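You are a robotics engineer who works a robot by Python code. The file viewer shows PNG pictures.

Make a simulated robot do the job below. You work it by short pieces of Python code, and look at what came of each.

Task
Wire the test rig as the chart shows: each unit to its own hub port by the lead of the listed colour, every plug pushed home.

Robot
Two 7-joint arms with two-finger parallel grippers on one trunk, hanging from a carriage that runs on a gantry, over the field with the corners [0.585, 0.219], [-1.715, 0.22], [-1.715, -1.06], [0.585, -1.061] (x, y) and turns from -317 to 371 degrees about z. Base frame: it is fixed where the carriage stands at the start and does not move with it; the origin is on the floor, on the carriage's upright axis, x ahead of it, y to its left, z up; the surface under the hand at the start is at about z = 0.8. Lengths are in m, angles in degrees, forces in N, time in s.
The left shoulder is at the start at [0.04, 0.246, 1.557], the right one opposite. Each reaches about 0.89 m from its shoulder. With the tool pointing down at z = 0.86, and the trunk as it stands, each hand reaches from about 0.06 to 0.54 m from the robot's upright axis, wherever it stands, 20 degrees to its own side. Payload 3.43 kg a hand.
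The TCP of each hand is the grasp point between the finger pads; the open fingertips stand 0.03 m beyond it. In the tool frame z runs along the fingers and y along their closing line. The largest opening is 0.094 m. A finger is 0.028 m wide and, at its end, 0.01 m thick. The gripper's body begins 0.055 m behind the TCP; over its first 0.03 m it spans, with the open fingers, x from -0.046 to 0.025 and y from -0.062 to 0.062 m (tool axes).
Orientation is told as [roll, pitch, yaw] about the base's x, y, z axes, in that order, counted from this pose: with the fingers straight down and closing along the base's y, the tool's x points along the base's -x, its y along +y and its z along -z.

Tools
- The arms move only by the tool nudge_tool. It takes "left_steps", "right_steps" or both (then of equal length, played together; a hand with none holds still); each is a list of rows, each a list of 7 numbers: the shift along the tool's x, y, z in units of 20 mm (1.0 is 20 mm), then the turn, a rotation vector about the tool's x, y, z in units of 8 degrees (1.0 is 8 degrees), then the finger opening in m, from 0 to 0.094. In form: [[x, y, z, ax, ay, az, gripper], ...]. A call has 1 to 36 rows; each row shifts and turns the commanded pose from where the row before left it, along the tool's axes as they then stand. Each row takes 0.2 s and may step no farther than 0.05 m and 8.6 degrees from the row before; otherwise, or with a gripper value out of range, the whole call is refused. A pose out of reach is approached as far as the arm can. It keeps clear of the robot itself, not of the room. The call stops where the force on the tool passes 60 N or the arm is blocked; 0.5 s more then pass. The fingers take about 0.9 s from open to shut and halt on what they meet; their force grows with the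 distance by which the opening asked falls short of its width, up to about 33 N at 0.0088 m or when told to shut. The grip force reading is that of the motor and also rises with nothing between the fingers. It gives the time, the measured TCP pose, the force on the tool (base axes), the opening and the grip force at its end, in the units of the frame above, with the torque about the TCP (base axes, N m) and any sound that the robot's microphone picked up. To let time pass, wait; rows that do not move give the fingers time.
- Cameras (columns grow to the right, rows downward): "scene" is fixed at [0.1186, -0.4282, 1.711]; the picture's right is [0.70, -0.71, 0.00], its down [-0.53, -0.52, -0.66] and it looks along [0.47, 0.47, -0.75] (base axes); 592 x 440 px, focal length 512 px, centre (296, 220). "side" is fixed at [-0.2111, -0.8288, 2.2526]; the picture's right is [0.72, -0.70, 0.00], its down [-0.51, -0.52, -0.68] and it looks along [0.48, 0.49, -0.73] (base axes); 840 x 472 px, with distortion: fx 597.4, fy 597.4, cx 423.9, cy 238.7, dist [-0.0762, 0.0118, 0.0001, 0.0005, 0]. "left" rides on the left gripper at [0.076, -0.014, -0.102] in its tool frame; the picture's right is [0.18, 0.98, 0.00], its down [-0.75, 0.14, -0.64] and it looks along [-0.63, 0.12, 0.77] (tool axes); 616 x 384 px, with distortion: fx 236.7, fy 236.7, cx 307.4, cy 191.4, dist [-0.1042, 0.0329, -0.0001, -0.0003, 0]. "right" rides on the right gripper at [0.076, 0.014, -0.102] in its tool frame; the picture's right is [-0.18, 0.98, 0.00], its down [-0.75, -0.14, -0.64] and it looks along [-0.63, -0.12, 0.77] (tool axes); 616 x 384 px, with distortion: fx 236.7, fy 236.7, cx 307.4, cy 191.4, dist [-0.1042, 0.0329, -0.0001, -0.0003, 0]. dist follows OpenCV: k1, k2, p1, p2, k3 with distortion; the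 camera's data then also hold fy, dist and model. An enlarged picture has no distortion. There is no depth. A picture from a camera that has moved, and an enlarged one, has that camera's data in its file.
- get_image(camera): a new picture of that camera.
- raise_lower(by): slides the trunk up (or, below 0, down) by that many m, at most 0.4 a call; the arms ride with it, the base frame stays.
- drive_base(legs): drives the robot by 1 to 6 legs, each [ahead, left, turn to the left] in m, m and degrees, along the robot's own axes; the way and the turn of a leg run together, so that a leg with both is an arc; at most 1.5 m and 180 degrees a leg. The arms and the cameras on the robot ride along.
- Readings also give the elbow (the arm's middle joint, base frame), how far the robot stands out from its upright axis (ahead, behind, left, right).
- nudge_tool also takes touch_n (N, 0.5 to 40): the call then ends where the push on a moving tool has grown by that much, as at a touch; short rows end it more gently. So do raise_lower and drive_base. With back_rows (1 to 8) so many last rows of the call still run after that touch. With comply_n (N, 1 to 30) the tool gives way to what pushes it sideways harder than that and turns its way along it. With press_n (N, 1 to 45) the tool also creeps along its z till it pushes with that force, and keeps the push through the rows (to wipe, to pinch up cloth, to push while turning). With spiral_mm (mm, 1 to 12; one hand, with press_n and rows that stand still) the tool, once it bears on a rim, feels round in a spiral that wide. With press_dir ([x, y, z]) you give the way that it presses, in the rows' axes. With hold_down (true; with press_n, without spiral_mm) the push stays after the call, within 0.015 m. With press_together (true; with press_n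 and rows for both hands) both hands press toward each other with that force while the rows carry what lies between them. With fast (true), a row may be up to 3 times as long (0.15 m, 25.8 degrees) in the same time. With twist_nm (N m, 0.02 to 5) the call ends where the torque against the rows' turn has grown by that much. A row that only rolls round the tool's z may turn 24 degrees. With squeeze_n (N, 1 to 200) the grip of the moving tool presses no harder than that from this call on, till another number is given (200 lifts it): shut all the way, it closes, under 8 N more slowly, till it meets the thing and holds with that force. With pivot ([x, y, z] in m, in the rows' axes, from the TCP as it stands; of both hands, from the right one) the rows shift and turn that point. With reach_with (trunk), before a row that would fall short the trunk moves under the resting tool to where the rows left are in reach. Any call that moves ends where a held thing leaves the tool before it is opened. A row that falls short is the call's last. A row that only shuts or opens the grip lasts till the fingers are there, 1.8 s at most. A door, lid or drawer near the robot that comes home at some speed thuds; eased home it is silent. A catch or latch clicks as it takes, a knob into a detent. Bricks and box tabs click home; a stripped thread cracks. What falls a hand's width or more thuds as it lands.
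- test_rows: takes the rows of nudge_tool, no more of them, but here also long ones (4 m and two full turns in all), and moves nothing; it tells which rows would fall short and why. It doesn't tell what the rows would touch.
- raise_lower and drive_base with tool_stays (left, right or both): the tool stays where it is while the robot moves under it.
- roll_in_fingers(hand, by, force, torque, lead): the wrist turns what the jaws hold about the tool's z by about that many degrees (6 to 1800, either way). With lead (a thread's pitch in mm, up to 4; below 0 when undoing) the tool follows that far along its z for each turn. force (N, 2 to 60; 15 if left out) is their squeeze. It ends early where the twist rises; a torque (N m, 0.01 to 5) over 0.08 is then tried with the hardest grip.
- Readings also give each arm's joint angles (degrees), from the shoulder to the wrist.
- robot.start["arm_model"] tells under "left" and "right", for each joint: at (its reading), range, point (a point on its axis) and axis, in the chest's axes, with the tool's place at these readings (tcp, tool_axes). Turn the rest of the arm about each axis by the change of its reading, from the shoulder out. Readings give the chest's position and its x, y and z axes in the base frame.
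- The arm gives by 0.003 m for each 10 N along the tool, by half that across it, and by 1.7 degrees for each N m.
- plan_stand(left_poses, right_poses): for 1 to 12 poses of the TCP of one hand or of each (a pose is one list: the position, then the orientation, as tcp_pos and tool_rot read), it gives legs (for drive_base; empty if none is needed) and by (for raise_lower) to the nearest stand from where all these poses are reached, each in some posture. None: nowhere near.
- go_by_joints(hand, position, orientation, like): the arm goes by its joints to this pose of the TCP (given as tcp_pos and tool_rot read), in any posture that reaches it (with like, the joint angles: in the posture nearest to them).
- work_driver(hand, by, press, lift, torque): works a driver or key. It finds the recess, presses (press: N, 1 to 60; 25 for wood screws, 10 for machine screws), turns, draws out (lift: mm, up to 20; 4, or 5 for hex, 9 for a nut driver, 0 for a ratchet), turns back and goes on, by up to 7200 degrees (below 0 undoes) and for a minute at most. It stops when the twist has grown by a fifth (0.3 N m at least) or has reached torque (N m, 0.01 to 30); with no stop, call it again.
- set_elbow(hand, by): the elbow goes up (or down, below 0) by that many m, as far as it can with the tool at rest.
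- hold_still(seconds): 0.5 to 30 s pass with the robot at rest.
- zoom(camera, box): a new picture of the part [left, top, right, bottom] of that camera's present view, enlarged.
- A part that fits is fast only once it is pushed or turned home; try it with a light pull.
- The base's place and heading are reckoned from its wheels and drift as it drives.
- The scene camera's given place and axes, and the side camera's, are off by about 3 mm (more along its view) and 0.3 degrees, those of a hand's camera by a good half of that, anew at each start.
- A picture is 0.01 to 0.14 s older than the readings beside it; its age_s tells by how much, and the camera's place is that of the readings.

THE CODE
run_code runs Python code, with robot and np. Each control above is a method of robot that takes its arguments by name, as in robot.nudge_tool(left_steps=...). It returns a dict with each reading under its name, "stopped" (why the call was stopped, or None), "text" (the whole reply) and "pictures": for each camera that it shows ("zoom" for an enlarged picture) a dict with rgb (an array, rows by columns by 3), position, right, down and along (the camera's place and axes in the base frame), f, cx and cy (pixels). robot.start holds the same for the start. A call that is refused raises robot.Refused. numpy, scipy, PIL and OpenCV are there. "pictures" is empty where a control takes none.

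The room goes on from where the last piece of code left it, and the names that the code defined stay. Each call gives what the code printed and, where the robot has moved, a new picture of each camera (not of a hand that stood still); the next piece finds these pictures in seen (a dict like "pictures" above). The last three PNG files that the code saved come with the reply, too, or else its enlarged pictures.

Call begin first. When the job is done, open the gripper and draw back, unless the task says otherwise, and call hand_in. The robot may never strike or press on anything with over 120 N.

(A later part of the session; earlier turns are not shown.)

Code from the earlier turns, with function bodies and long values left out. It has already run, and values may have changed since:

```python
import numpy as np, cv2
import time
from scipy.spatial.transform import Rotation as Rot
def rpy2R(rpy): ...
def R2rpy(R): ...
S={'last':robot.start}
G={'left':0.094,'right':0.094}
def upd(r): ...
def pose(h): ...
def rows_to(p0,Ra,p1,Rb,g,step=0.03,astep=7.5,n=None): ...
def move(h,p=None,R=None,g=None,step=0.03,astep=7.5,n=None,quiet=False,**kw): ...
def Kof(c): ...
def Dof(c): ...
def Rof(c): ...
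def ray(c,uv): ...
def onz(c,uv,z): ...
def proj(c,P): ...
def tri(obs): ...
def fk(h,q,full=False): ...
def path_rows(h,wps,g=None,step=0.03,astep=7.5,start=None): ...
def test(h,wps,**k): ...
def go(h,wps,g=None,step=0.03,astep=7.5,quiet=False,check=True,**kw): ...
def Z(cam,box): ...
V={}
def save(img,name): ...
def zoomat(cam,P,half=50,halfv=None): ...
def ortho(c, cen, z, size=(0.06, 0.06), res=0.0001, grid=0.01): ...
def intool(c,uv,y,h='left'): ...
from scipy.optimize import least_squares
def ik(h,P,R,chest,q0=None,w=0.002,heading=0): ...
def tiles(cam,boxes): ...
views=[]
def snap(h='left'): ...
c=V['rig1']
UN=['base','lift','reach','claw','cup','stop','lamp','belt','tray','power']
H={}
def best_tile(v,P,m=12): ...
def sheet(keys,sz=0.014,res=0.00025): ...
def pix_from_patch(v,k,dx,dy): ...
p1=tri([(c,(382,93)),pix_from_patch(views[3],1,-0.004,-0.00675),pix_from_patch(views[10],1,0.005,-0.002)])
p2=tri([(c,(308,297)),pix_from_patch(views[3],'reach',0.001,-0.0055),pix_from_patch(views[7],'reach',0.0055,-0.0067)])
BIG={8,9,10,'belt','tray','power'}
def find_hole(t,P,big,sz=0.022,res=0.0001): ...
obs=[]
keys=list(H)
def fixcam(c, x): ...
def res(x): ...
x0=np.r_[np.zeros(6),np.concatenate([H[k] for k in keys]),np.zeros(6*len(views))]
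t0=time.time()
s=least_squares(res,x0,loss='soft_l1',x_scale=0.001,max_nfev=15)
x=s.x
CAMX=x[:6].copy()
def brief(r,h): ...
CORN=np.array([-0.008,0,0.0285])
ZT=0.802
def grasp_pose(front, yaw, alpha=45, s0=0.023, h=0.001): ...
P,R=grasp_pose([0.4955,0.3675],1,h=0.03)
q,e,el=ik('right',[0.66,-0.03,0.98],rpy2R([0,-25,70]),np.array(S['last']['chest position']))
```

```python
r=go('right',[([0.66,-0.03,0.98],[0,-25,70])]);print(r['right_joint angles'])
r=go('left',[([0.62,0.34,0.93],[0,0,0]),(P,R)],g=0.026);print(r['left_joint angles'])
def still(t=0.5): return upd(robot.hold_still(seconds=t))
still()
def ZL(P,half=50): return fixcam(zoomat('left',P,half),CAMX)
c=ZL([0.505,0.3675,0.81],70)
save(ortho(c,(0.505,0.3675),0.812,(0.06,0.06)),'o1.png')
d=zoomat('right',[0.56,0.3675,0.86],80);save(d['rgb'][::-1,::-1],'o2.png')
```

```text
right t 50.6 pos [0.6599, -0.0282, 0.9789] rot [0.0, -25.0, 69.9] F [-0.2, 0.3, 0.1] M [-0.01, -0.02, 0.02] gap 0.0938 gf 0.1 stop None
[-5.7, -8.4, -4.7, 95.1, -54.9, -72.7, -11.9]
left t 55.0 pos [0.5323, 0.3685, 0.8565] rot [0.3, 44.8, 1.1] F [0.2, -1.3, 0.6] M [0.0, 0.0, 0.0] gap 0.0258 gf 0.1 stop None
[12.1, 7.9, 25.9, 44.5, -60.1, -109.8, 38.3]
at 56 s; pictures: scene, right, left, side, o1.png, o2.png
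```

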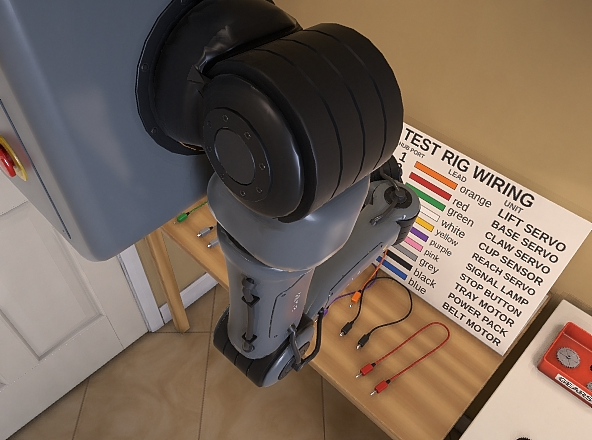

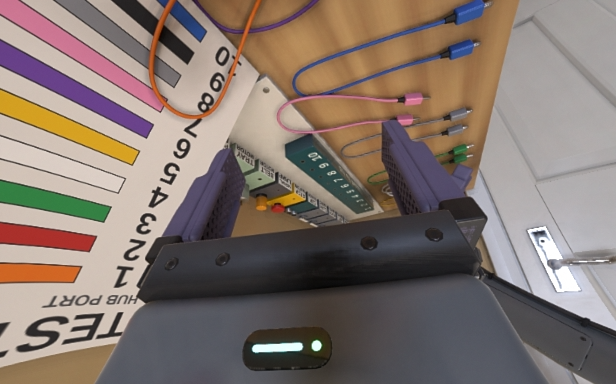

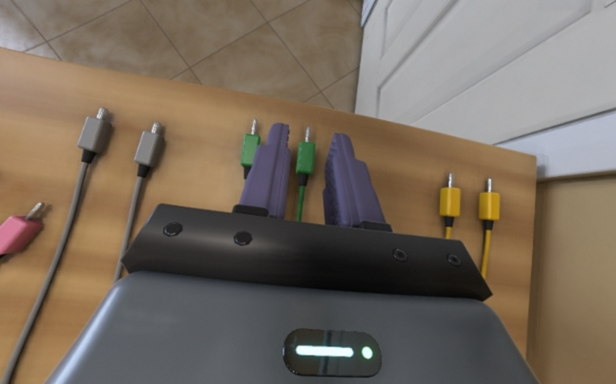

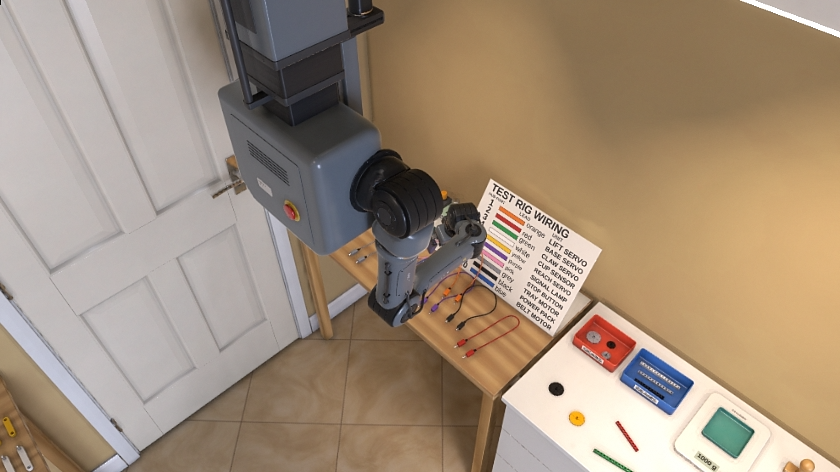

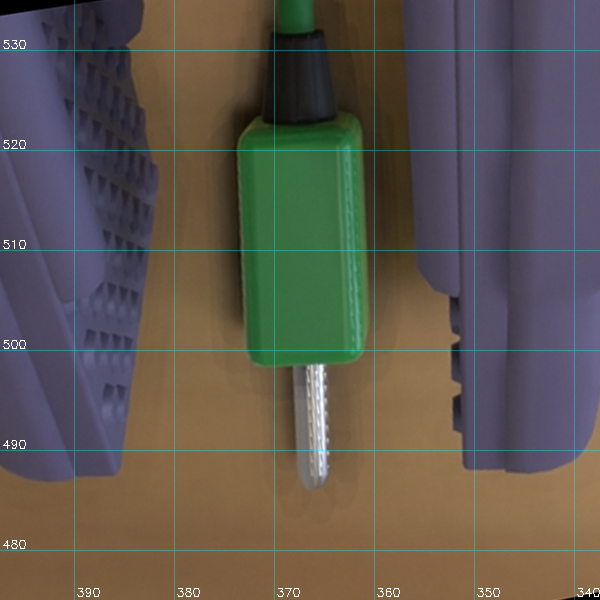

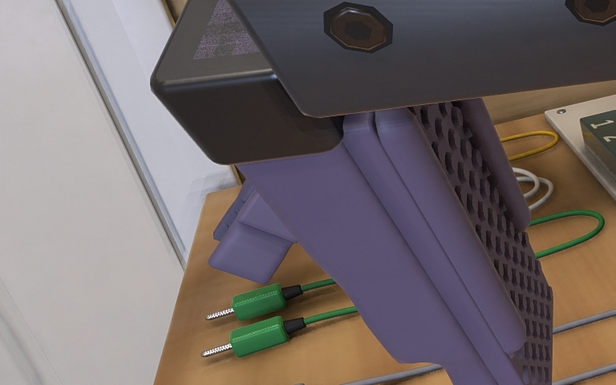

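```python
p,R=pose('left')
def totool(c,uv,axis,val,h='left'):
    p,R=pose(h);o,d=ray(c,uv);o=R.T@(o-p);d=R.T@d;return o+d*(val-o[axis])/d[axis]
print('cam in tool',R.T@(c['position']-p))
for Q in [(0.4877,0.3856),(0.518,0.3817),(0.4882,0.3512)]:
    uv=proj(c,[*Q,0.812]);print(totool(c,uv,2,0.028))
P,R=grasp_pose([0.4985,0.3672],1.5,h=0.008)
r=go('left',[(P,R)],step=0.01)
P,R=grasp_pose([0.4985,0.3672],1.5,h=-0.005)
r=go('left',[(P,R)],step=0.001,touch_n=3)
p,R=pose('left');print('corner',p+R@CORN)
r=still();brief(r,'left');p,R=pose('left');print('corner',p+R@CORN,r['left_joint angles'])
```

```text
cam in tool [ 0.0759 -0.0166 -0.1033]
[0.0159 0.0106 0.028 ]
[-0.0124  0.0107  0.028 ]
[ 0.016  -0.0166  0.028 ]
left t 56.6 pos [0.5386, 0.3687, 0.8359] rot [0.1, 45.3, 1.9] F [0.3, 0.5, -0.7] M [0.0, 0.01, 0.0] gap 0.0258 gf 0.1 stop None
left t 58.5 pos [0.5357, 0.3686, 0.8312] rot [0.1, 45.3, 1.8] F [-0.1, 0.2, -0.1] M [0.0, 0.03, 0.0] gap 0.0258 gf 0.1 stop stopped in row 7 (left hand): the force on the tool changed by as much as was asked; the commanded pose now lies on the row's line, as far along as the tool got
   >> stopped in row 7 (left hand): the force on the tool changed by as much as was asked; the commanded pose now lies on the row's line, as far along as the tool got
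corner [0.5211 0.3682 0.8055]
left t 59.0 pos [0.5356, 0.3685, 0.8312] rot [0.0, 45.3, 1.8] F [0.7, 0.4, 0.2] M [-0.01, 0.0, -0.03] gap 0.0258 gf 0.2 stop None
corner [0.521  0.368  0.8055] [16.6, 12.6, 15.0, 32.0, -52.9, -97.9, 35.8]
at 59 s; pictures: scene, left, side
```

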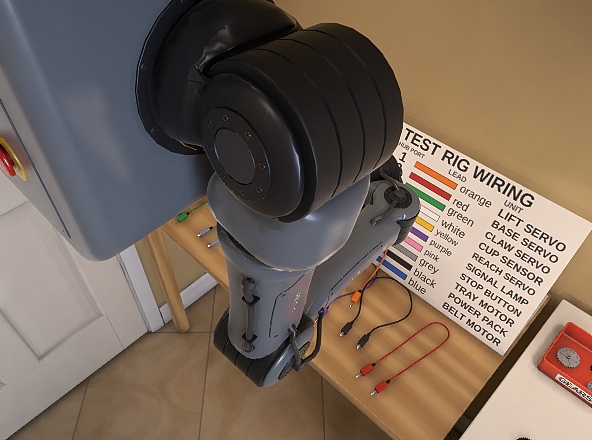

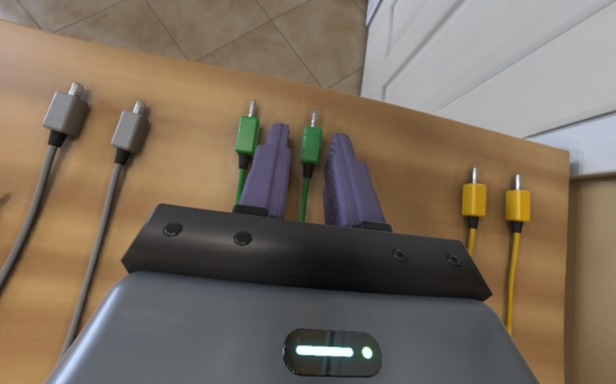

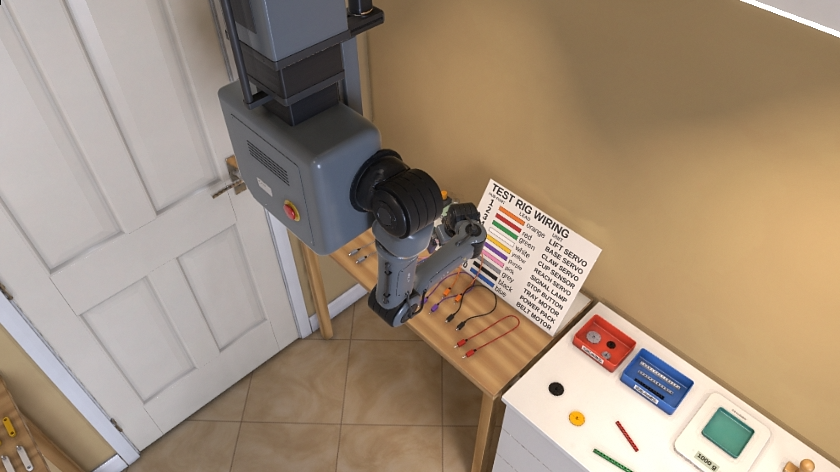

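```python
for vi,v in enumerate(views):
    c0=v['tiles'][0];c1=fixcam(c0,x[:6]+x[66+6*vi:72+6*vi])
    print(vi,(v['R'].T@(c0['position']-v['p'])*1000).round(1),(v['R'].T@(c1['position']-v['p'])*1000).round(1),np.degrees(Rot.from_matrix(Rof(c0)@v['R']@(Rof(views[0]['tiles'][0])@views[0]['R']).T).as_rotvec()).round(2),[np.abs(t['position']-c0['position']).max() for t in v['tiles'][1:3]])
for i in range(3):
    r=still();p,R=pose('left');c=robot.get_image(camera='left')['pictures']['left']
    print(p,r['left_tool_rot'],c['position'],R.T@(c['position']-p),fk('left',r['left_joint angles'])[0]+r['chest position'],r['left_wrist_force'])
c=ZL([0.505,0.3675,0.81],60)
save(ortho(c,(0.505,0.3675),0.812,(0.06,0.06)),'o1.png')
```

```text
0 [  76.2  -15.3 -100.5] [  78.1  -15.8 -101.2] [0. 0. 0.] [np.float64(0.0), np.float64(0.0)]
1 [  77.2  -14.9 -101.3] [  78.9  -15.2 -100. ] [0.07 0.15 0.13] [np.float64(0.0), np.float64(0.0)]
2 [  75.5  -16.1 -102. ] [  76.5  -16.4 -101.1] [ 0.05 -0.14 -0.06] [np.float64(0.0), np.float64(0.0)]
3 [  78.2  -13.8 -101.6] [  77.9  -14.2 -100.7] [-0.    0.15 -0.17] [np.float64(0.0), np.float64(0.0)]
4 [  76.7  -15.  -100.1] [  76.6  -15.5 -100.2] [-0.05  0.1   0.04] [np.float64(0.0), np.float64(0.0)]
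5 [  78.9  -16.2 -102.6] [  78.2  -16.7 -103. ] [0.03 0.02 0.03] [np.float64(0.0), np.float64(0.0)]
6 [  75.9  -16.2 -102.5] [  76.9  -16.1 -103.8] [ 0.14 -0.12 -0.02] [np.float64(0.0), np.float64(0.0)]
7 [  76.8  -14.3 -101. ] [  78.1  -15.3 -102.8] [-0.09 -0.07 -0.08] [np.float64(0.0), np.float64(0.0)]
8 [  77.1  -13.9 -103.3] [  77.9  -13.9 -103.8] [ 0.11  0.13 -0.03] [np.float64(0.0), np.float64(0.0)]
9 [  77.1  -15.1 -101.3] [  76.7  -17.6 -102.3] [0.05 0.02 0.01] [np.float64(0.0), np.float64(0.0)]
10 [  78.8  -12.8 -101.2] [  79.3  -13.5 -103.7] [ 0.13 -0.01 -0.06] [np.float64(0.0), np.float64(0.0)]
[0.5356 0.3684 0.8312] [0.0, 45.3, 1.8] [0.5547 0.3546 0.957 ] [ 0.0763 -0.0144 -0.1017] [0.537  0.3675 0.8318] [0.6, -0.2, 0.1]
[0.5356 0.3684 0.8312] [0.0, 45.3, 1.8] [0.5547 0.3546 0.957 ] [ 0.0763 -0.0144 -0.1017] [0.537  0.3675 0.8318] [0.6, -0.5, 1.0]
[0.5356 0.3684 0.8312] [0.0, 45.3, 1.8] [0.5547 0.3546 0.957 ] [ 0.0763 -0.0144 -0.1017] [0.537  0.3675 0.8318] [-0.5, 0.1, 0.2]
at 60 s; pictures: scene, side, o1.png
```

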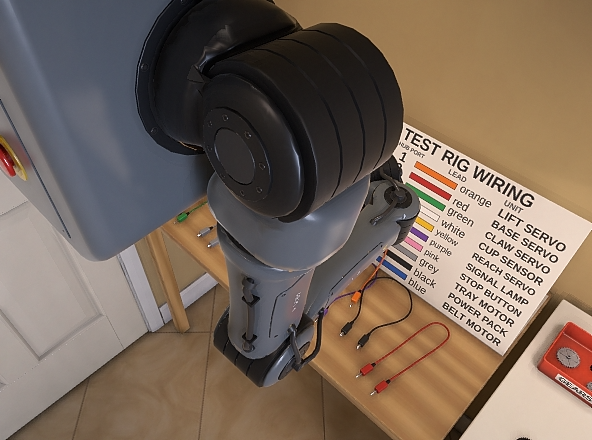

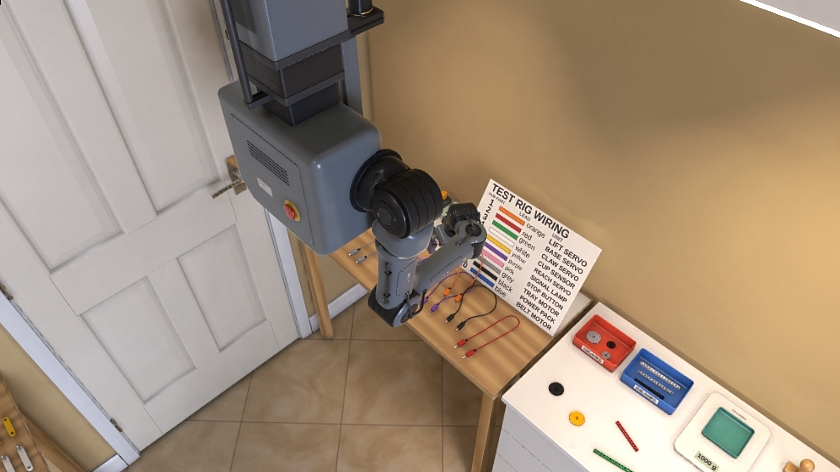

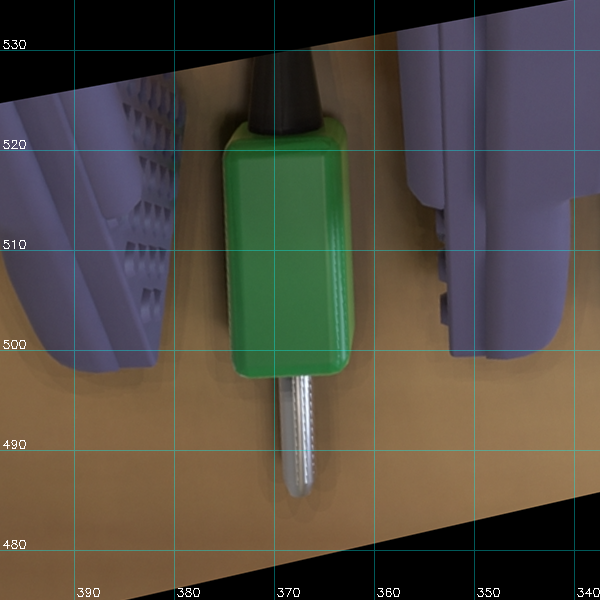

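```python
def rel(h,d,n=None,g=None,step=0.01,quiet=True,hold=0,**kw):
    p,R=pose(h);d=np.array(d,float)
    if g is not None: G[h]=g
    if n is None: n=int(max(1,np.ceil(np.linalg.norm(d)/step)))
    s=R.T@d/n/0.02
    rows=[[*map(float,s),0,0,0,float(G[h])]]*n+[[0,0,0,0,0,0,float(G[h])]]*hold
    r=upd(robot.nudge_tool(**{h+'_steps':rows},**kw))
    if not quiet or r['stopped'] or 'out of reach' in r['text']: brief(r,h)
    return r
def grip(h,g,**kw):
    G[h]=g
    r=upd(robot.nudge_tool(**{h+'_steps':[[0,0,0,0,0,0,float(g)]]*2},**kw));brief(r,h);return r
rel('left',[0,0,0.0006])
grip('left',0.0)
r=still();brief(r,'left')
PB=[270,95,373,160]
def plugpic(): return Z('left',[255,90,375,190])
V['p0']=plugpic();V['p0pose']=pose('left')
r=rel('left',[0,0,0.02],quiet=False)
still();V['p1']=plugpic()
save(np.hstack([V['p0']['rgb'][:,100:-100],V['p1']['rgb'][:,100:-100]]),'o1.png')
print({k:v for k,v in V['p0'].items() if k!='rgb'})
```

```text
left t 61.8 pos [0.5369, 0.3683, 0.8316] rot [0.0, 45.3, 1.4] F [0.5, -0.6, 1.1] M [0.0, 0.0, 0.0] gap 0.0108 gf 32.9 stop None
left t 62.3 pos [0.537, 0.3684, 0.8316] rot [0.0, 45.3, 1.4] F [-1.0, -0.7, -0.4] M [0.03, -0.02, -0.03] gap 0.0108 gf 32.8 stop None
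left t 63.2 pos [0.536, 0.3676, 0.8522] rot [0.1, 45.1, 1.4] F [0.2, 0.4, 0.2] M [-0.04, 0.01, -0.04] gap 0.0108 gf 32.8 stop None
{'position': array([0.5561, 0.3542, 0.9574]), 'right': array([-0.151 ,  0.9798,  0.1314]), 'down': array([ 0.983 ,  0.1628, -0.0843]), 'along': array([-0.104 ,  0.1165, -0.9877]), 'f': 886.6, 'cx': 278.1, 'cy': 390.2, 'age_s': 0.079}
at 64 s; pictures: scene, left, side, o1.png
```

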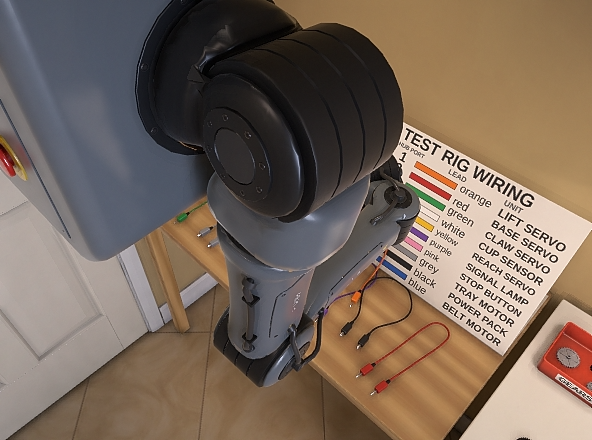

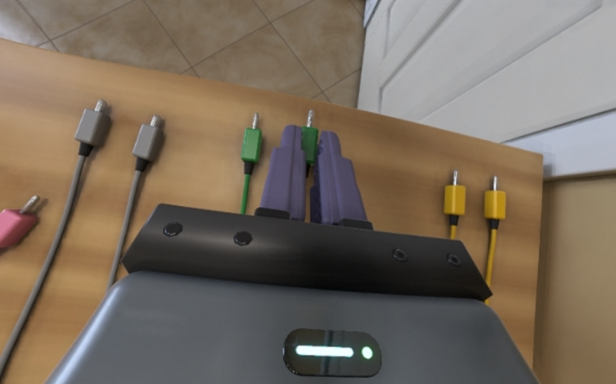

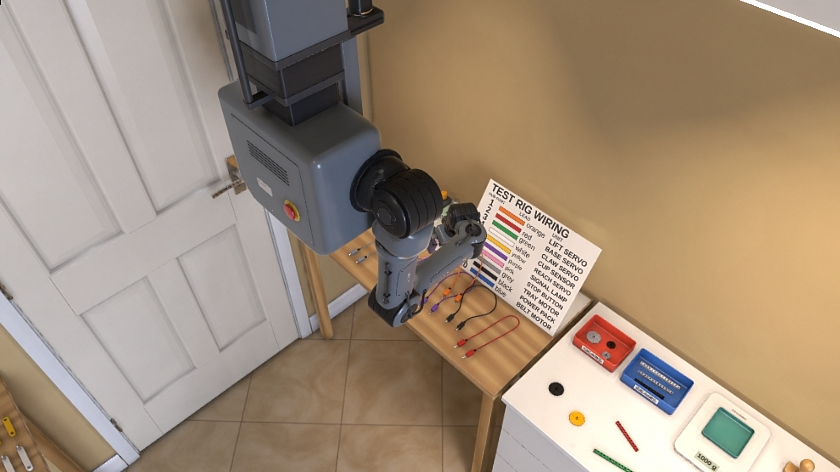

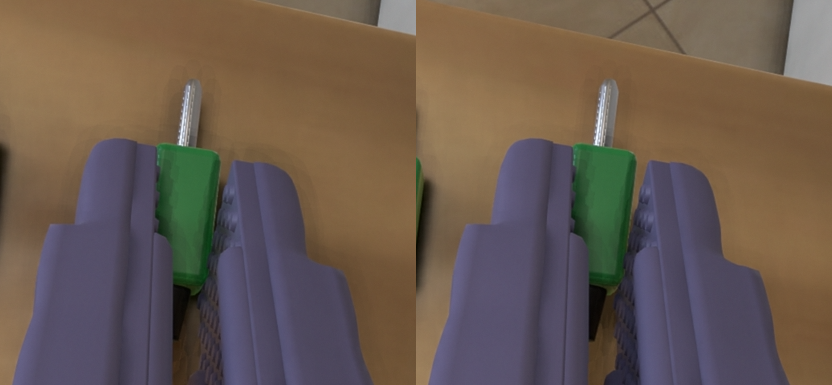

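```python
r=go('right',[([0.66,0.0,1.05],[0,-55,72])]);print(r['right_joint angles'])
r=go('left',[([0.55,0.368,0.885],[0,20,1]),([0.60,0.372,0.92],[0,-45,0])],step=0.015,astep=4);print(r['left_joint angles'])
still();V['p2']=plugpic()
d=zoomat('right',[0.62,0.3675,0.88],110);save(np.hstack([d['rgb'][::-1,::-1],V['p2']['rgb'][:,100:-100]]),'o2.png')
```

```text
right t 65.8 pos [0.6583, 0.0, 1.0497] rot [-0.2, -54.9, 72.4] F [0.2, -0.3, 0.3] M [0.01, -0.02, 0.0] gap 0.0938 gf 0.1 stop None
[-4.1, 9.4, -13.5, 101.5, -62.9, -30.6, 10.0]
left t 71.0 pos [0.5997, 0.3735, 0.9195] rot [0.0, -45.2, 0.2] F [-1.4, -0.6, 0.1] M [0.0, -0.01, -0.02] gap 0.0108 gf 33.3 stop None
[-35.2, 14.4, 10.4, 100.4, -13.4, -19.6, 17.0]
at 71 s; pictures: scene, right, left, side, o2.png
```

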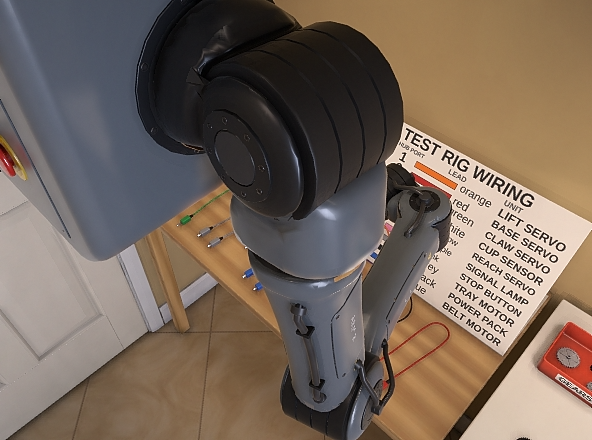

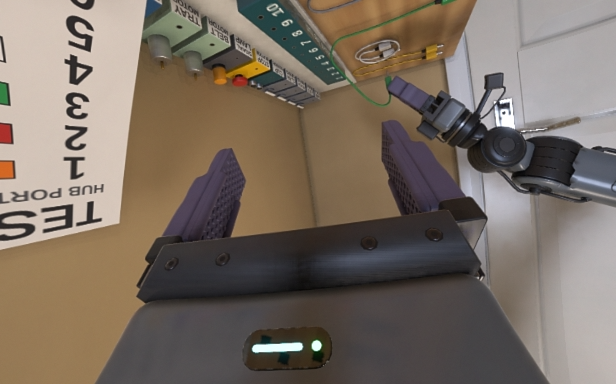

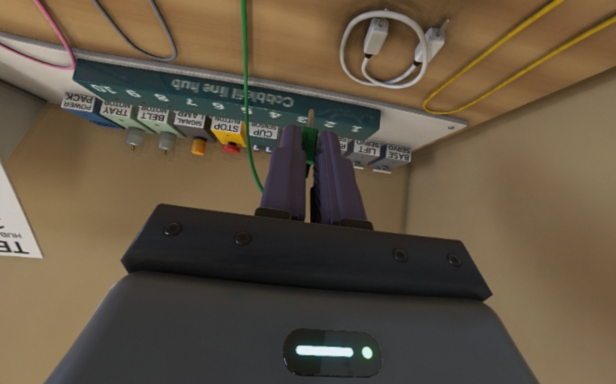

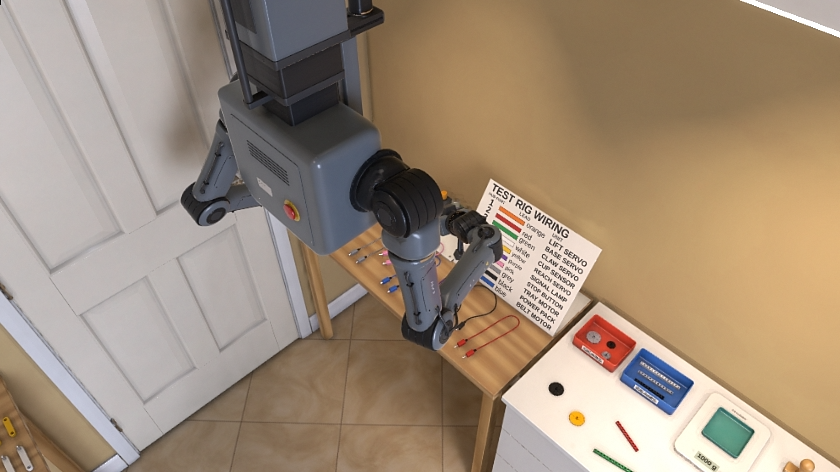

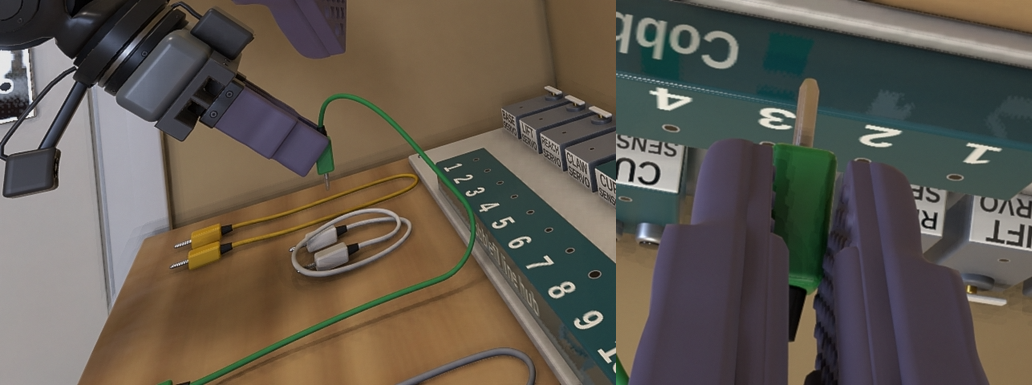

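```python
# fixed camera-in-tool model
RCT=Rot.from_matrix([Rof(fixcam(v['tiles'][0],CAMX))@v['R'] for v in views]).mean().as_matrix()  # rows: cam axes in tool
PCT=np.array([0.0770,-0.0142,-0.1018])
def toolcam(c):
    d=dict(c);d['position']=PCT.copy();d['right'],d['down'],d['along']=RCT;return d
def tip_in_tool(c,uv,Rg,dist):
    # Rg: tool orientation at the grasp; dist: camera height over the plug axis
    o,d=ray(toolcam(c),uv);dz=(Rg@d)[2];return o+d*(-dist/dz)
Rg=V['p0pose'][1]
TIP=tip_in_tool(V['p0'],(293,78),Rg,0.1515);print(TIP, tip_in_tool(V['p0'],(287,146),Rg,0.1515))
def ins_R(yaw,alpha=45.3): return rpy2R([0,alpha-90,yaw])
Ri=ins_R(0)
tgt=H['claw']+[0,0,0.012]-Ri@TIP;print(tgt)
r=go('left',[([0.74,0.376,0.93],Ri),(tgt+[0,0,0.025],Ri),(tgt,Ri)],step=0.015);print(r['left_joint angles'])
still();V['p3']=Z('left',[215,40,415,165])
d=zoomat('right',[0.76,0.3675,0.86],110);e=zoomat('right',H['claw']+[0,0,0.02],40)
save(np.hstack([d['rgb'][::-1,::-1],e['rgb'][::-1,::-1]]),'o2.png');save(V['p3']['rgb'][::-1,::-1],'o1.png')
```

```text
[ 0.0193 -0.0005  0.0553] [ 0.0105 -0.      0.0464]
[0.8196 0.3769 0.8973]
left t 75.4 pos [0.8179, 0.3777, 0.8952] rot [0.6, -44.8, -0.2] F [0.2, -1.1, 0.3] M [-0.01, -0.01, -0.01] gap 0.0108 gf 33.1 stop None
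[3.1, 15.3, 1.8, 66.2, -13.5, -23.3, 14.1]
at 76 s; pictures: scene, left, side, o2.png, o1.png
```

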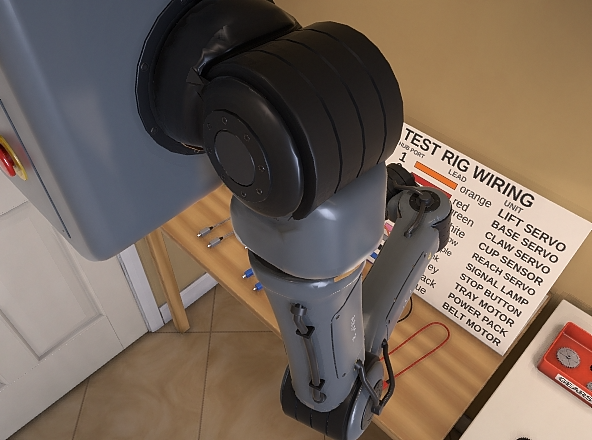

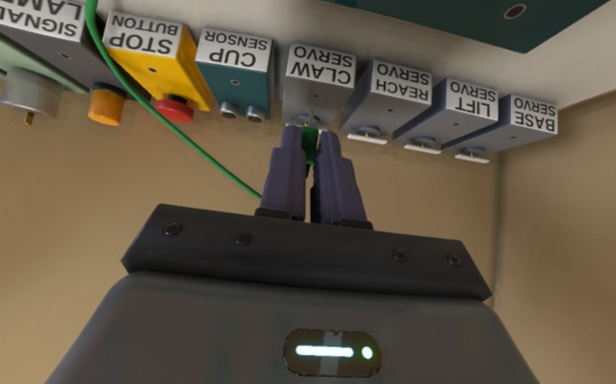

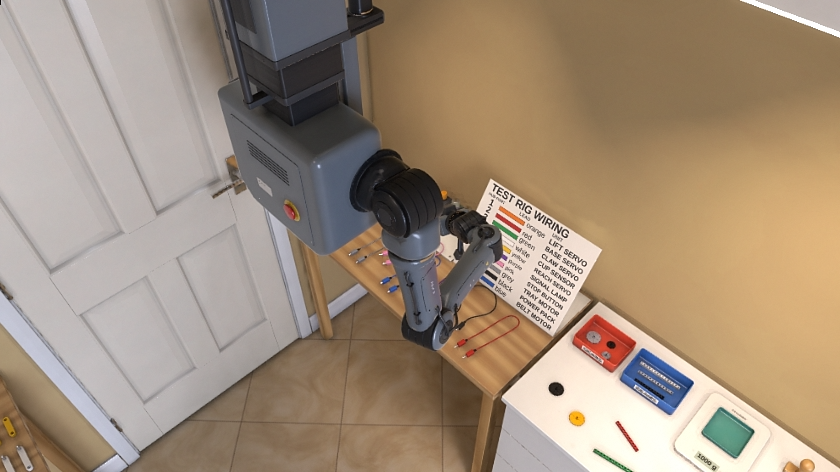

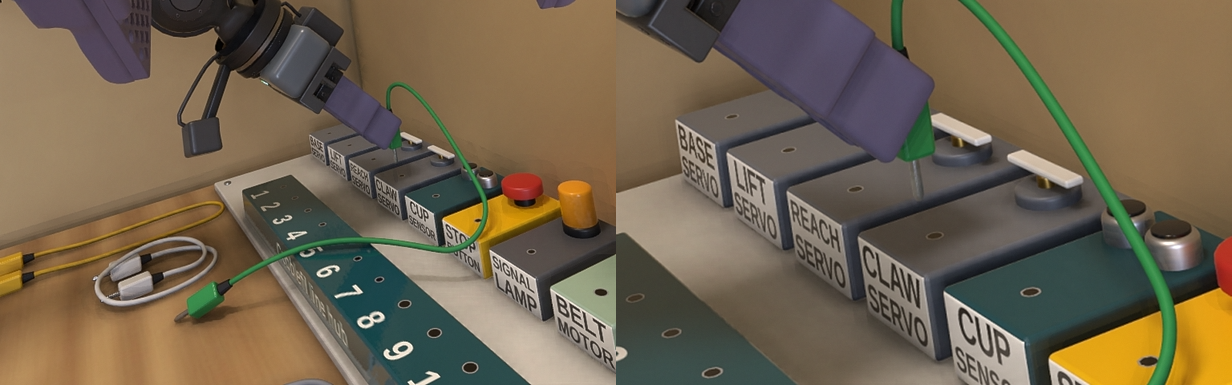

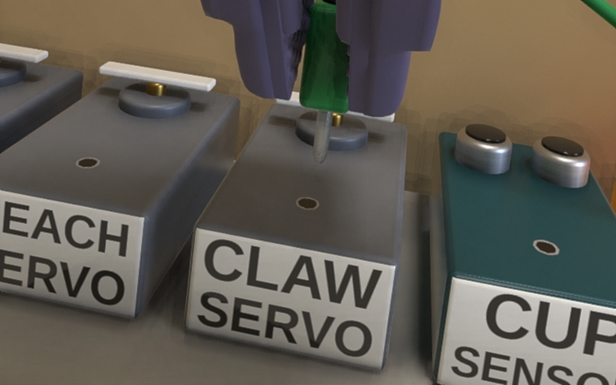

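```python
def locate(verbose=True,target=None,smin=0.6):
    # camera position against the socket map; orientation from the readings
    full=fixcam(robot.get_image(camera='left')['pictures']['left'],CAMX)
    p,R=pose('left')
    Rc=Rot.from_matrix([Rof(full),RCT@R.T]).mean().as_matrix()
    pc=(full['position']+p+R@PCT)/2
    cand=[]
    for k,P in H.items():
        Xc=Rc@(P-pc)
        if Xc[2]<0.03 or k in USED: continue
        uv=proj(full,P);d=P-pc
        if 25<uv[0]<591 and 10<uv[1]<200 and -d[2]/np.linalg.norm(d)>0.25 and np.linalg.norm(d)<0.24: cand.append((k,uv))
    O=[]
    for k,uv in cand:
        u=np.clip(uv[0],50,566);v=np.clip(uv[1],31,353)
        t=Z('left',[u-50,v-31,u+50,v+31]);t=dict(t);t['position']=pc;t['right'],t['down'],t['along']=Rc
        Q,s=find_hole(t,H[k],k in BIG,sz=0.024)
        if s>smin: O.append((k,t,proj(t,Q),s))
    def f(x):
        R_=Rot.from_rotvec(x[3:]).as_matrix()@Rc;o=[]
        for k,t,uv,s in O:
            X=R_@(H[k]-pc-x[:3]);o.append((np.array([X[0]/X[2]*t['f']+t['cx'],X[1]/X[2]*t['f']+t['cy']])-uv)/t['f']/(0.0002 if k==target else 0.0005))
        return np.r_[np.concatenate(o) if o else [],x[:3]/0.001,x[3:]/np.radians(0.12)]
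    s=least_squares(f,np.zeros(6),loss='soft_l1',f_scale=2,x_scale=0.001)
    Rn=Rot.from_rotvec(s.x[3:]).as_matrix()@Rc;pn=pc+s.x[:3]
    RT=Rn.T@RCT;pT=pn-RT@PCT
    if verbose: print('holes',[(k,round(float(sc_),2)) for k,_,_,sc_ in O],'res',np.abs(s.fun[:-6]).max().round(1) if O else None,'shift',(s.x[:3]*1000).round(1),np.degrees(s.x[3:]).round(2))
    return pT,RT,[o[0] for o in O]
USED=set()
pT,RT,ks=locate(target='claw');print('tip-hole',(pT+RT@TIP-H['claw'])*1000,R2rpy(RT))
# right camera: tip vs hole, in the plane y = hole y
hh,ww=e['rgb'].shape[:2]
def fl(c,uv): hh,ww=c['rgb'].shape[:2];return (ww-1-uv[0],hh-1-uv[1])
def ony(c,uv,y): o,d=ray(c,uv);return o+d*(y-o[1])/d[1]
a=ony(e,fl(e,(921-616,201)),H['claw'][1]);b=ony(e,fl(e,(935-616,236)),H['claw'][1]);print(a,b,(a-b)*1000)
save(np.zeros((8,8,3),'u1'),'o1.png')
```

```text
holes [('lift', 0.67), ('reach', 0.64), ('claw', 0.64), ('cup', 0.61), ('stop', 0.62), ('lamp', 0.66)] res 4.9 shift [-1.1 -2.2  0.8] [ 0.01 -0.04  0.03]
tip-hole [-2.9752 -2.0849 11.7691] [  0.4837 -44.7583  -0.2025]
[0.8441 0.3764 0.8476] [0.847  0.3764 0.836 ] [-2.96    0.     11.5446]
at 76 s; pictures: o1.png
```

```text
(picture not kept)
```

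```python
rel('left',[0.003,0.0021,-0.0075],n=2,hold=1);still()
pT,RT,ks=locate(target='claw');print('tip-hole',(pT+RT@TIP-H['claw'])*1000,R2rpy(RT))
V['p3']=Z('left',[260,75,363,139]);e=zoomat('right',H['claw']+[0,0,0.01],40)
save(np.hstack([V['p3']['rgb'][::-1,::-1],e['rgb'][::-1,::-1]]),'o1.png')
```

```text
holes [('lift', 0.65), ('reach', 0.63), ('claw', 0.62), ('stop', 0.61), ('lamp', 0.67)] res 3.8 shift [-1.6 -1.7  0.4] [-0.   -0.06  0.01]
tip-hole [ 1.051  -0.0686  4.8706] [  0.5307 -44.7208  -0.1685]
at 77 s; pictures: scene, left, side, o1.png
```

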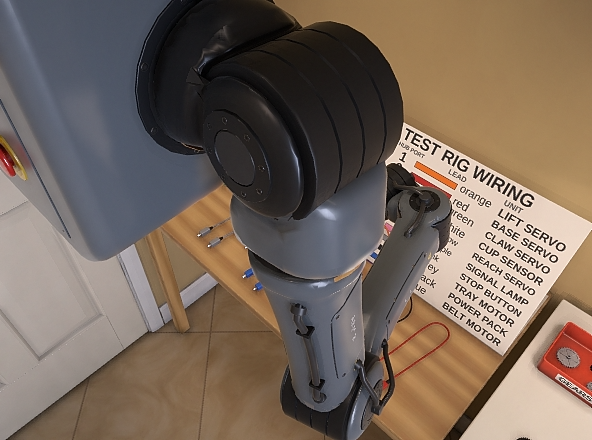

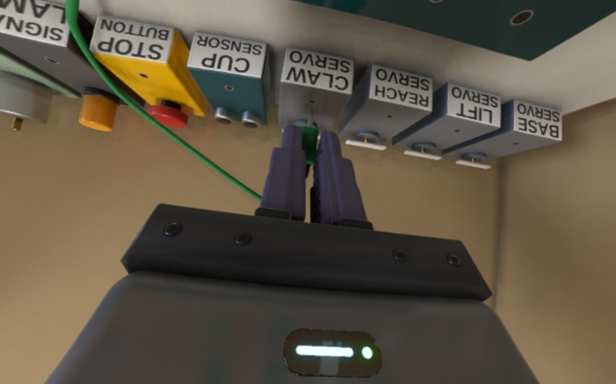

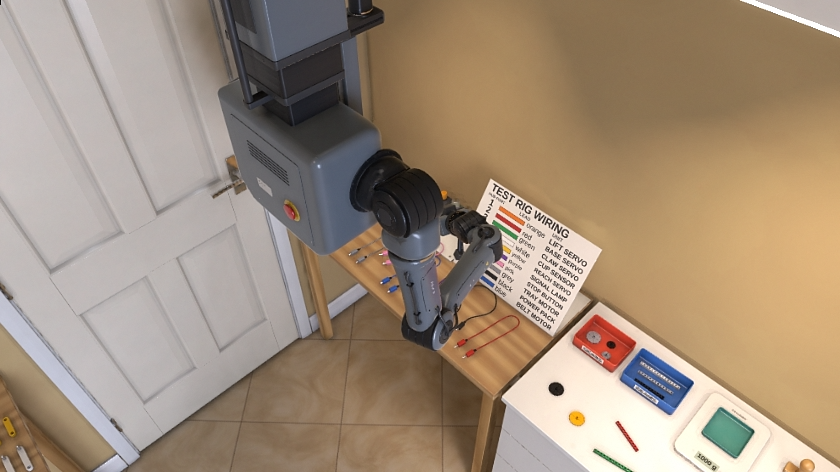

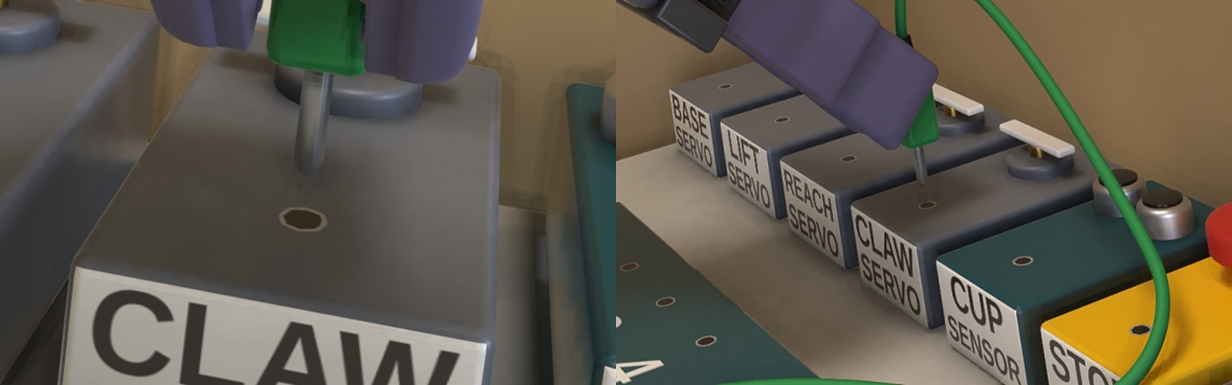

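```python
a=ony(e,fl(e,(923.5-616,186)),H['claw'][1]);b=ony(e,fl(e,(927-616,205)),H['claw'][1]);print('right cam',(a-b)*1000)
def find_hole2(t,P,big,rad=28):
    # image-space match of the projected dark disc + ring
    r0=0.0029 if big else 0.0019; r1=r0+0.0006
    uv0=proj(t,P);J=np.array([proj(t,P+[1e-3,0,0])-uv0,proj(t,P+[0,1e-3,0])-uv0]).T/1e-3;Ji=np.linalg.inv(J)
    ex=np.ceil(np.linalg.norm(J,axis=1)*(r1+0.0012)+2).astype(int);ss=3
    yy,xx=np.mgrid[-(2*ex[1]+1)*ss//2+1:(2*ex[1]+1)*ss//2+1,-(2*ex[0]+1)*ss//2+1:(2*ex[0]+1)*ss//2+1]/ss
    d=np.hypot(Ji[0,0]*xx+Ji[0,1]*yy,Ji[1,0]*xx+Ji[1,1]*yy)
    g=t['rgb'].astype('f4').sum(2);hh,ww=g.shape
    x0,y0=int(max(0,uv0[0]-ex[0]-rad)),int(max(0,uv0[1]-ex[1]-rad));sub=g[y0:int(uv0[1]+ex[1]+rad+1),x0:int(uv0[0]+ex[0]+rad+1)]
    best=(-1,None)
    for bg in (0.25,0.55,1.0,1.5):
        T=np.where(d<r0,0,np.where(d<r1,1.0,bg)).astype('f4');T=cv2.resize(T,(2*ex[0]+1,2*ex[1]+1),interpolation=cv2.INTER_AREA);T=cv2.GaussianBlur(T,(0,0),0.8)
        if sub.shape[0]<T.shape[0]+3 or sub.shape[1]<T.shape[1]+3: return uv0,0
        m=cv2.matchTemplate(sub,T,cv2.TM_CCOEFF_NORMED);_,s,_,(j,i)=cv2.minMaxLoc(m)
        if s>best[0] and 0<i<m.shape[0]-1 and 0<j<m.shape[1]-1:
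            dj=0.5*(m[i,j-1]-m[i,j+1])/(m[i,j-1]-2*s+m[i,j+1]);di=0.5*(m[i-1,j]-m[i+1,j])/(m[i-1,j]-2*s+m[i+1,j])
            best=(s,np.array([x0+j+dj+ex[0],y0+i+di+ex[1]]))
    return (best[1],best[0]) if best[1] is not None else (uv0,0)
def locate(verbose=True,target=None,smin=0.75):
    full=fixcam(robot.get_image(camera='left')['pictures']['left'],CAMX)
    p,R=pose('left')
    Rc=Rot.from_matrix([Rof(full),RCT@R.T]).mean().as_matrix()
    pc=(full['position']+p+R@PCT)/2
    O=[];rej=[]
    for k,P in H.items():
        Xc=Rc@(P-pc)
        if Xc[2]<0.03 or k in USED: continue
        uv=proj(full,P);d=P-pc
        if not(25<uv[0]<591 and 10<uv[1]<200 and -d[2]/np.linalg.norm(d)>0.22 and np.linalg.norm(d)<0.25): continue
        u=np.clip(uv[0],50,566);v=np.clip(uv[1],31,353)
        t=dict(Z('left',[u-50,v-31,u+50,v+31]));t['position']=pc;t['right'],t['down'],t['along']=Rc
        q,s=find_hole2(t,P,k in BIG,rad=int(t['f']*0.005/Xc[2]))
        (O if s>smin else rej).append((k,t,q,s))
    def f(x):
        R_=Rot.from_rotvec(x[3:]).as_matrix()@Rc;o=[]
        for k,t,uv,s in O:
            X=R_@(H[k]-pc-x[:3]);o.append((np.array([X[0]/X[2]*t['f']+t['cx'],X[1]/X[2]*t['f']+t['cy']])-uv)/t['f']*X[2]/(0.00004 if k==target else 0.0001))
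        return np.r_[np.concatenate(o) if o else [],x[:3]/0.0012,x[3:]/np.radians(0.12)]
    s=least_squares(f,np.zeros(6),loss='soft_l1',f_scale=2,x_scale=0.001)
    Rn=Rot.from_rotvec(s.x[3:]).as_matrix()@Rc;pn=pc+s.x[:3]
    RT=Rn.T@RCT;pT=pn-RT@PCT
    if verbose: print('holes',[(k,round(float(sc_),2)) for k,_,_,sc_ in O],'rej',[o[0] for o in rej],'res',np.abs(s.fun[:-6]).max().round(1) if O else None,'shift',(s.x[:3]*1000).round(1))
    return pT,RT,[o[0] for o in O]
for i in range(2):
    pT,RT,ks=locate(target='claw');print('tip-hole',(pT+RT@TIP-H['claw'])*1000,R2rpy(RT))
save(np.zeros((8,8,3),'u1'),'o1.png')
```

```text
right cam [-0.2031  0.      5.8952]
holes [('base', 0.81), ('lift', 0.84), ('reach', 0.83), ('stop', 0.94)] rej [1, 'claw', 'cup', 'lamp'] res 0.9 shift [-1.6 -1.4  0.5]
tip-hole [ 1.0395 -0.048   4.9557] [  0.4757 -44.7247  -0.207 ]
holes [('base', 0.81), ('lift', 0.84), ('reach', 0.83), ('stop', 0.94)] rej [1, 'claw', 'cup', 'lamp'] res 0.9 shift [-1.6 -1.4  0.5]
tip-hole [ 1.0385 -0.0522  4.9564] [  0.4767 -44.7247  -0.2055]
at 77 s; pictures: o1.png
```

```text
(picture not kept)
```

```python
import inspect
def hole_radii(big): return (0.0032,0.0038) if big else (0.0022,0.0028)
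src_fh='''
def find_hole2(t,P,big,rad=28):
    r0,r1=hole_radii(big)
    uv0=proj(t,P);J=np.array([proj(t,P+[1e-3,0,0])-uv0,proj(t,P+[0,1e-3,0])-uv0]).T/1e-3;Ji=np.linalg.inv(J)
    ex=np.ceil(np.linalg.norm(J,axis=1)*(r1+0.0012)+2).astype(int);ss=3
    yy,xx=np.meshgrid((np.arange((2*ex[1]+1)*ss)-((2*ex[1]+1)*ss-1)/2)/ss,(np.arange((2*ex[0]+1)*ss)-((2*ex[0]+1)*ss-1)/2)/ss,indexing='ij')
    d=np.hypot(Ji[0,0]*xx+Ji[0,1]*yy,Ji[1,0]*xx+Ji[1,1]*yy)
    g=t['rgb'].astype('f4').sum(2)
    x0,y0=int(max(0,uv0[0]-ex[0]-rad)),int(max(0,uv0[1]-ex[1]-rad));sub=g[y0:int(uv0[1]+ex[1]+rad+1),x0:int(uv0[0]+ex[0]+rad+1)]
    best=(-1,None)
    for bg in (0.2,0.5,1.0,1.5):
        T=np.where(d<r0,0,np.where(d<r1,1.0,bg)).astype('f4');T=cv2.resize(T,(2*ex[0]+1,2*ex[1]+1),interpolation=cv2.INTER_AREA);T=cv2.GaussianBlur(T,(0,0),0.8)
        if sub.shape[0]<T.shape[0]+3 or sub.shape[1]<T.shape[1]+3: return uv0,0
        m=cv2.matchTemplate(sub,T,cv2.TM_CCOEFF_NORMED);_,s,_,(j,i)=cv2.minMaxLoc(m)
        if s>best[0] and 0<i<m.shape[0]-1 and 0<j<m.shape[1]-1:
            dj=0.5*(m[i,j-1]-m[i,j+1])/(m[i,j-1]-2*s+m[i,j+1]);di=0.5*(m[i-1,j]-m[i+1,j])/(m[i-1,j]-2*s+m[i+1,j])
            best=(s,np.array([x0+j+dj+ex[0],y0+i+di+ex[1]]))
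    return (best[1],best[0]) if best[1] is not None else (uv0,0)
'''
exec(src_fh)
pT,RT,ks=locate(target='claw');print('tip-hole',(pT+RT@TIP-H['claw'])*1000,R2rpy(RT))
z0=pose('left')[0][2]
rel('left',[-0.0003,0,-0.003],n=1,hold=1)
r=rel('left',[0,0,-0.010],n=10,touch_n=4,quiet=False);r=still();brief(r,'left');print('down',z0-pose('left')[0][2])
V['p3']=Z('left',[260,75,363,139]);e=zoomat('right',H['claw']+[0,0,0.01],40)
save(np.hstack([V['p3']['rgb'][::-1,::-1],e['rgb'][::-1,::-1]]),'o1.png')
```

```text
holes [(1, 0.94), ('base', 0.94), ('lift', 0.93), ('reach', 0.95), ('claw', 0.96), ('cup', 0.96), ('stop', 0.96), ('lamp', 0.94)] rej [] res 1.1 shift [-1.5 -1.3  0.7]
tip-hole [1.0455 0.0186 4.9112] [  0.4882 -44.6116  -0.2243]
left t 80.2 pos [0.8237, 0.3779, 0.8794] rot [0.0, -44.8, 0.2] F [0.4, 0.3, 3.7] M [-0.03, -0.16, 0.02] gap 0.0108 gf 33.1 stop None
left t 81.1 pos [0.8237, 0.3779, 0.8793] rot [0.0, -44.8, 0.2] F [0.8, 1.1, 3.3] M [-0.02, -0.19, 0.01] gap 0.0108 gf 33.3 stop None
down 0.01090000000000002
at 81 s; pictures: scene, left, side, o1.png
```

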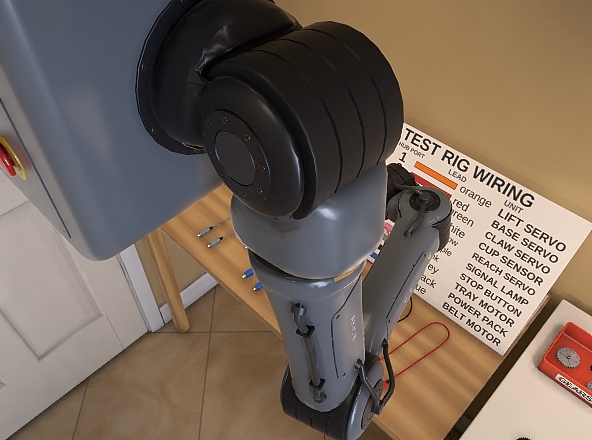

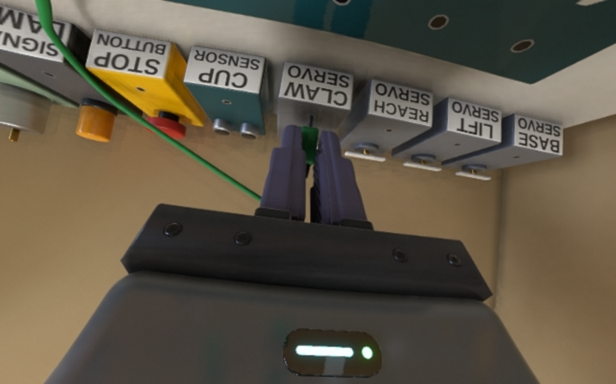

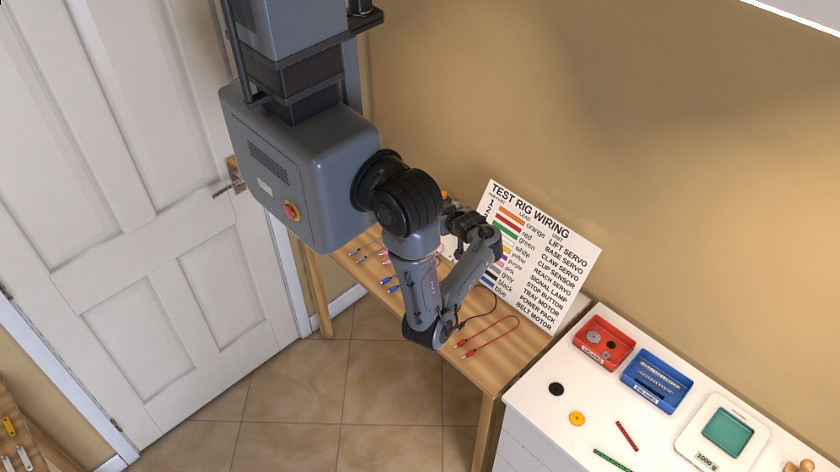

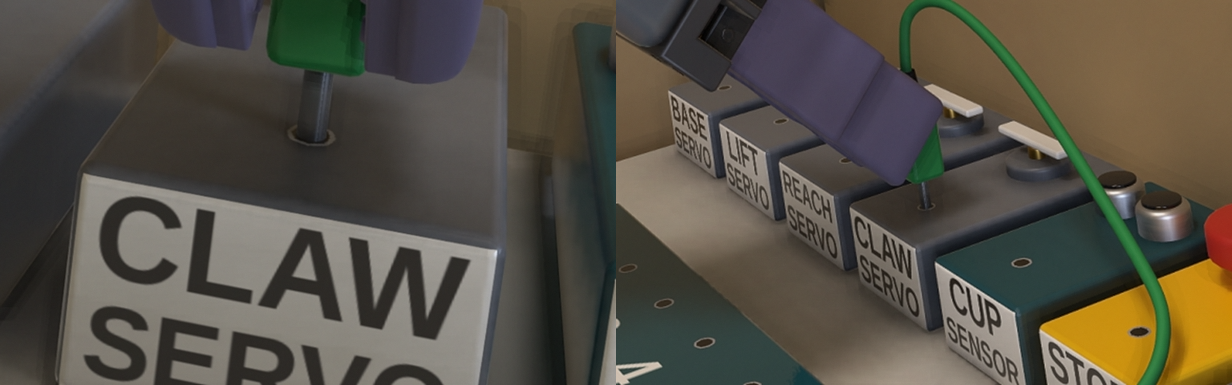

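```python
USED.add('claw')
pT,RT,ks=locate();print('tip-hole',(pT+RT@TIP-H['claw'])*1000,R2rpy(RT))
for i in range(8):
    r=rel('left',[0,0,-0.002],n=2,hold=3,touch_n=12)
    F=r['left_wrist_force'];pT,RT,ks=locate(False);print(i,F,r['left_moment'],((pT+RT@TIP-H['claw'])*1000).round(1),[l for l in r['text'].split('\n') if 'sound' in l or 'click' in l])
    if r['stopped'] or F[2]>17: break
V['p3']=Z('left',[260,85,363,149]);e=zoomat('right',H['claw']+[0,0,0.01],40)
save(np.hstack([V['p3']['rgb'][::-1,::-1],e['rgb'][::-1,::-1]]),'o1.png')
```

```text
holes [(1, 0.95), (2, 0.95), ('base', 0.91), ('lift', 0.94), ('reach', 0.95), ('cup', 0.95), ('stop', 0.93), ('lamp', 0.92)] rej [] res 1.4 shift [-1.8 -1.1  0.7]
tip-hole [ 1.2486 -0.2624 -5.4029] [ -0.0119 -44.683    0.1066]
0 [0.8, 0.4, 3.0] [0.02, -0.12, 0.02] [ 1.2 -0.3 -8.3] []
1 [-0.2, 0.2, 4.6] [-0.04, -0.13, -0.04] [ 1.2 -0.3 -9. ] []
2 [-1.5, -2.0, 6.4] [-0.08, -0.11, 0.0] [ 1.3 -0.3 -9.9] []
3 [-2.9, -0.8, 8.8] [0.02, -0.14, 0.0] [  1.2  -0.3 -10.5] []
4 [-1.5, -0.5, 7.1] [-0.03, -0.18, -0.03] [  1.3  -0.3 -13.5] []
5 [-2.2, -0.3, 10.3] [-0.01, -0.2, -0.04] [  1.2  -0.3 -14.9] []
6 [-5.5, -0.9, 15.1] [-0.03, -0.21, -0.03] [  1.3  -0.3 -15. ] []
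7 [-8.0, -2.7, 20.4] [-0.07, -0.22, -0.03] [  1.4  -0.3 -15. ] []
at 91 s; pictures: scene, left, side, o1.png
```

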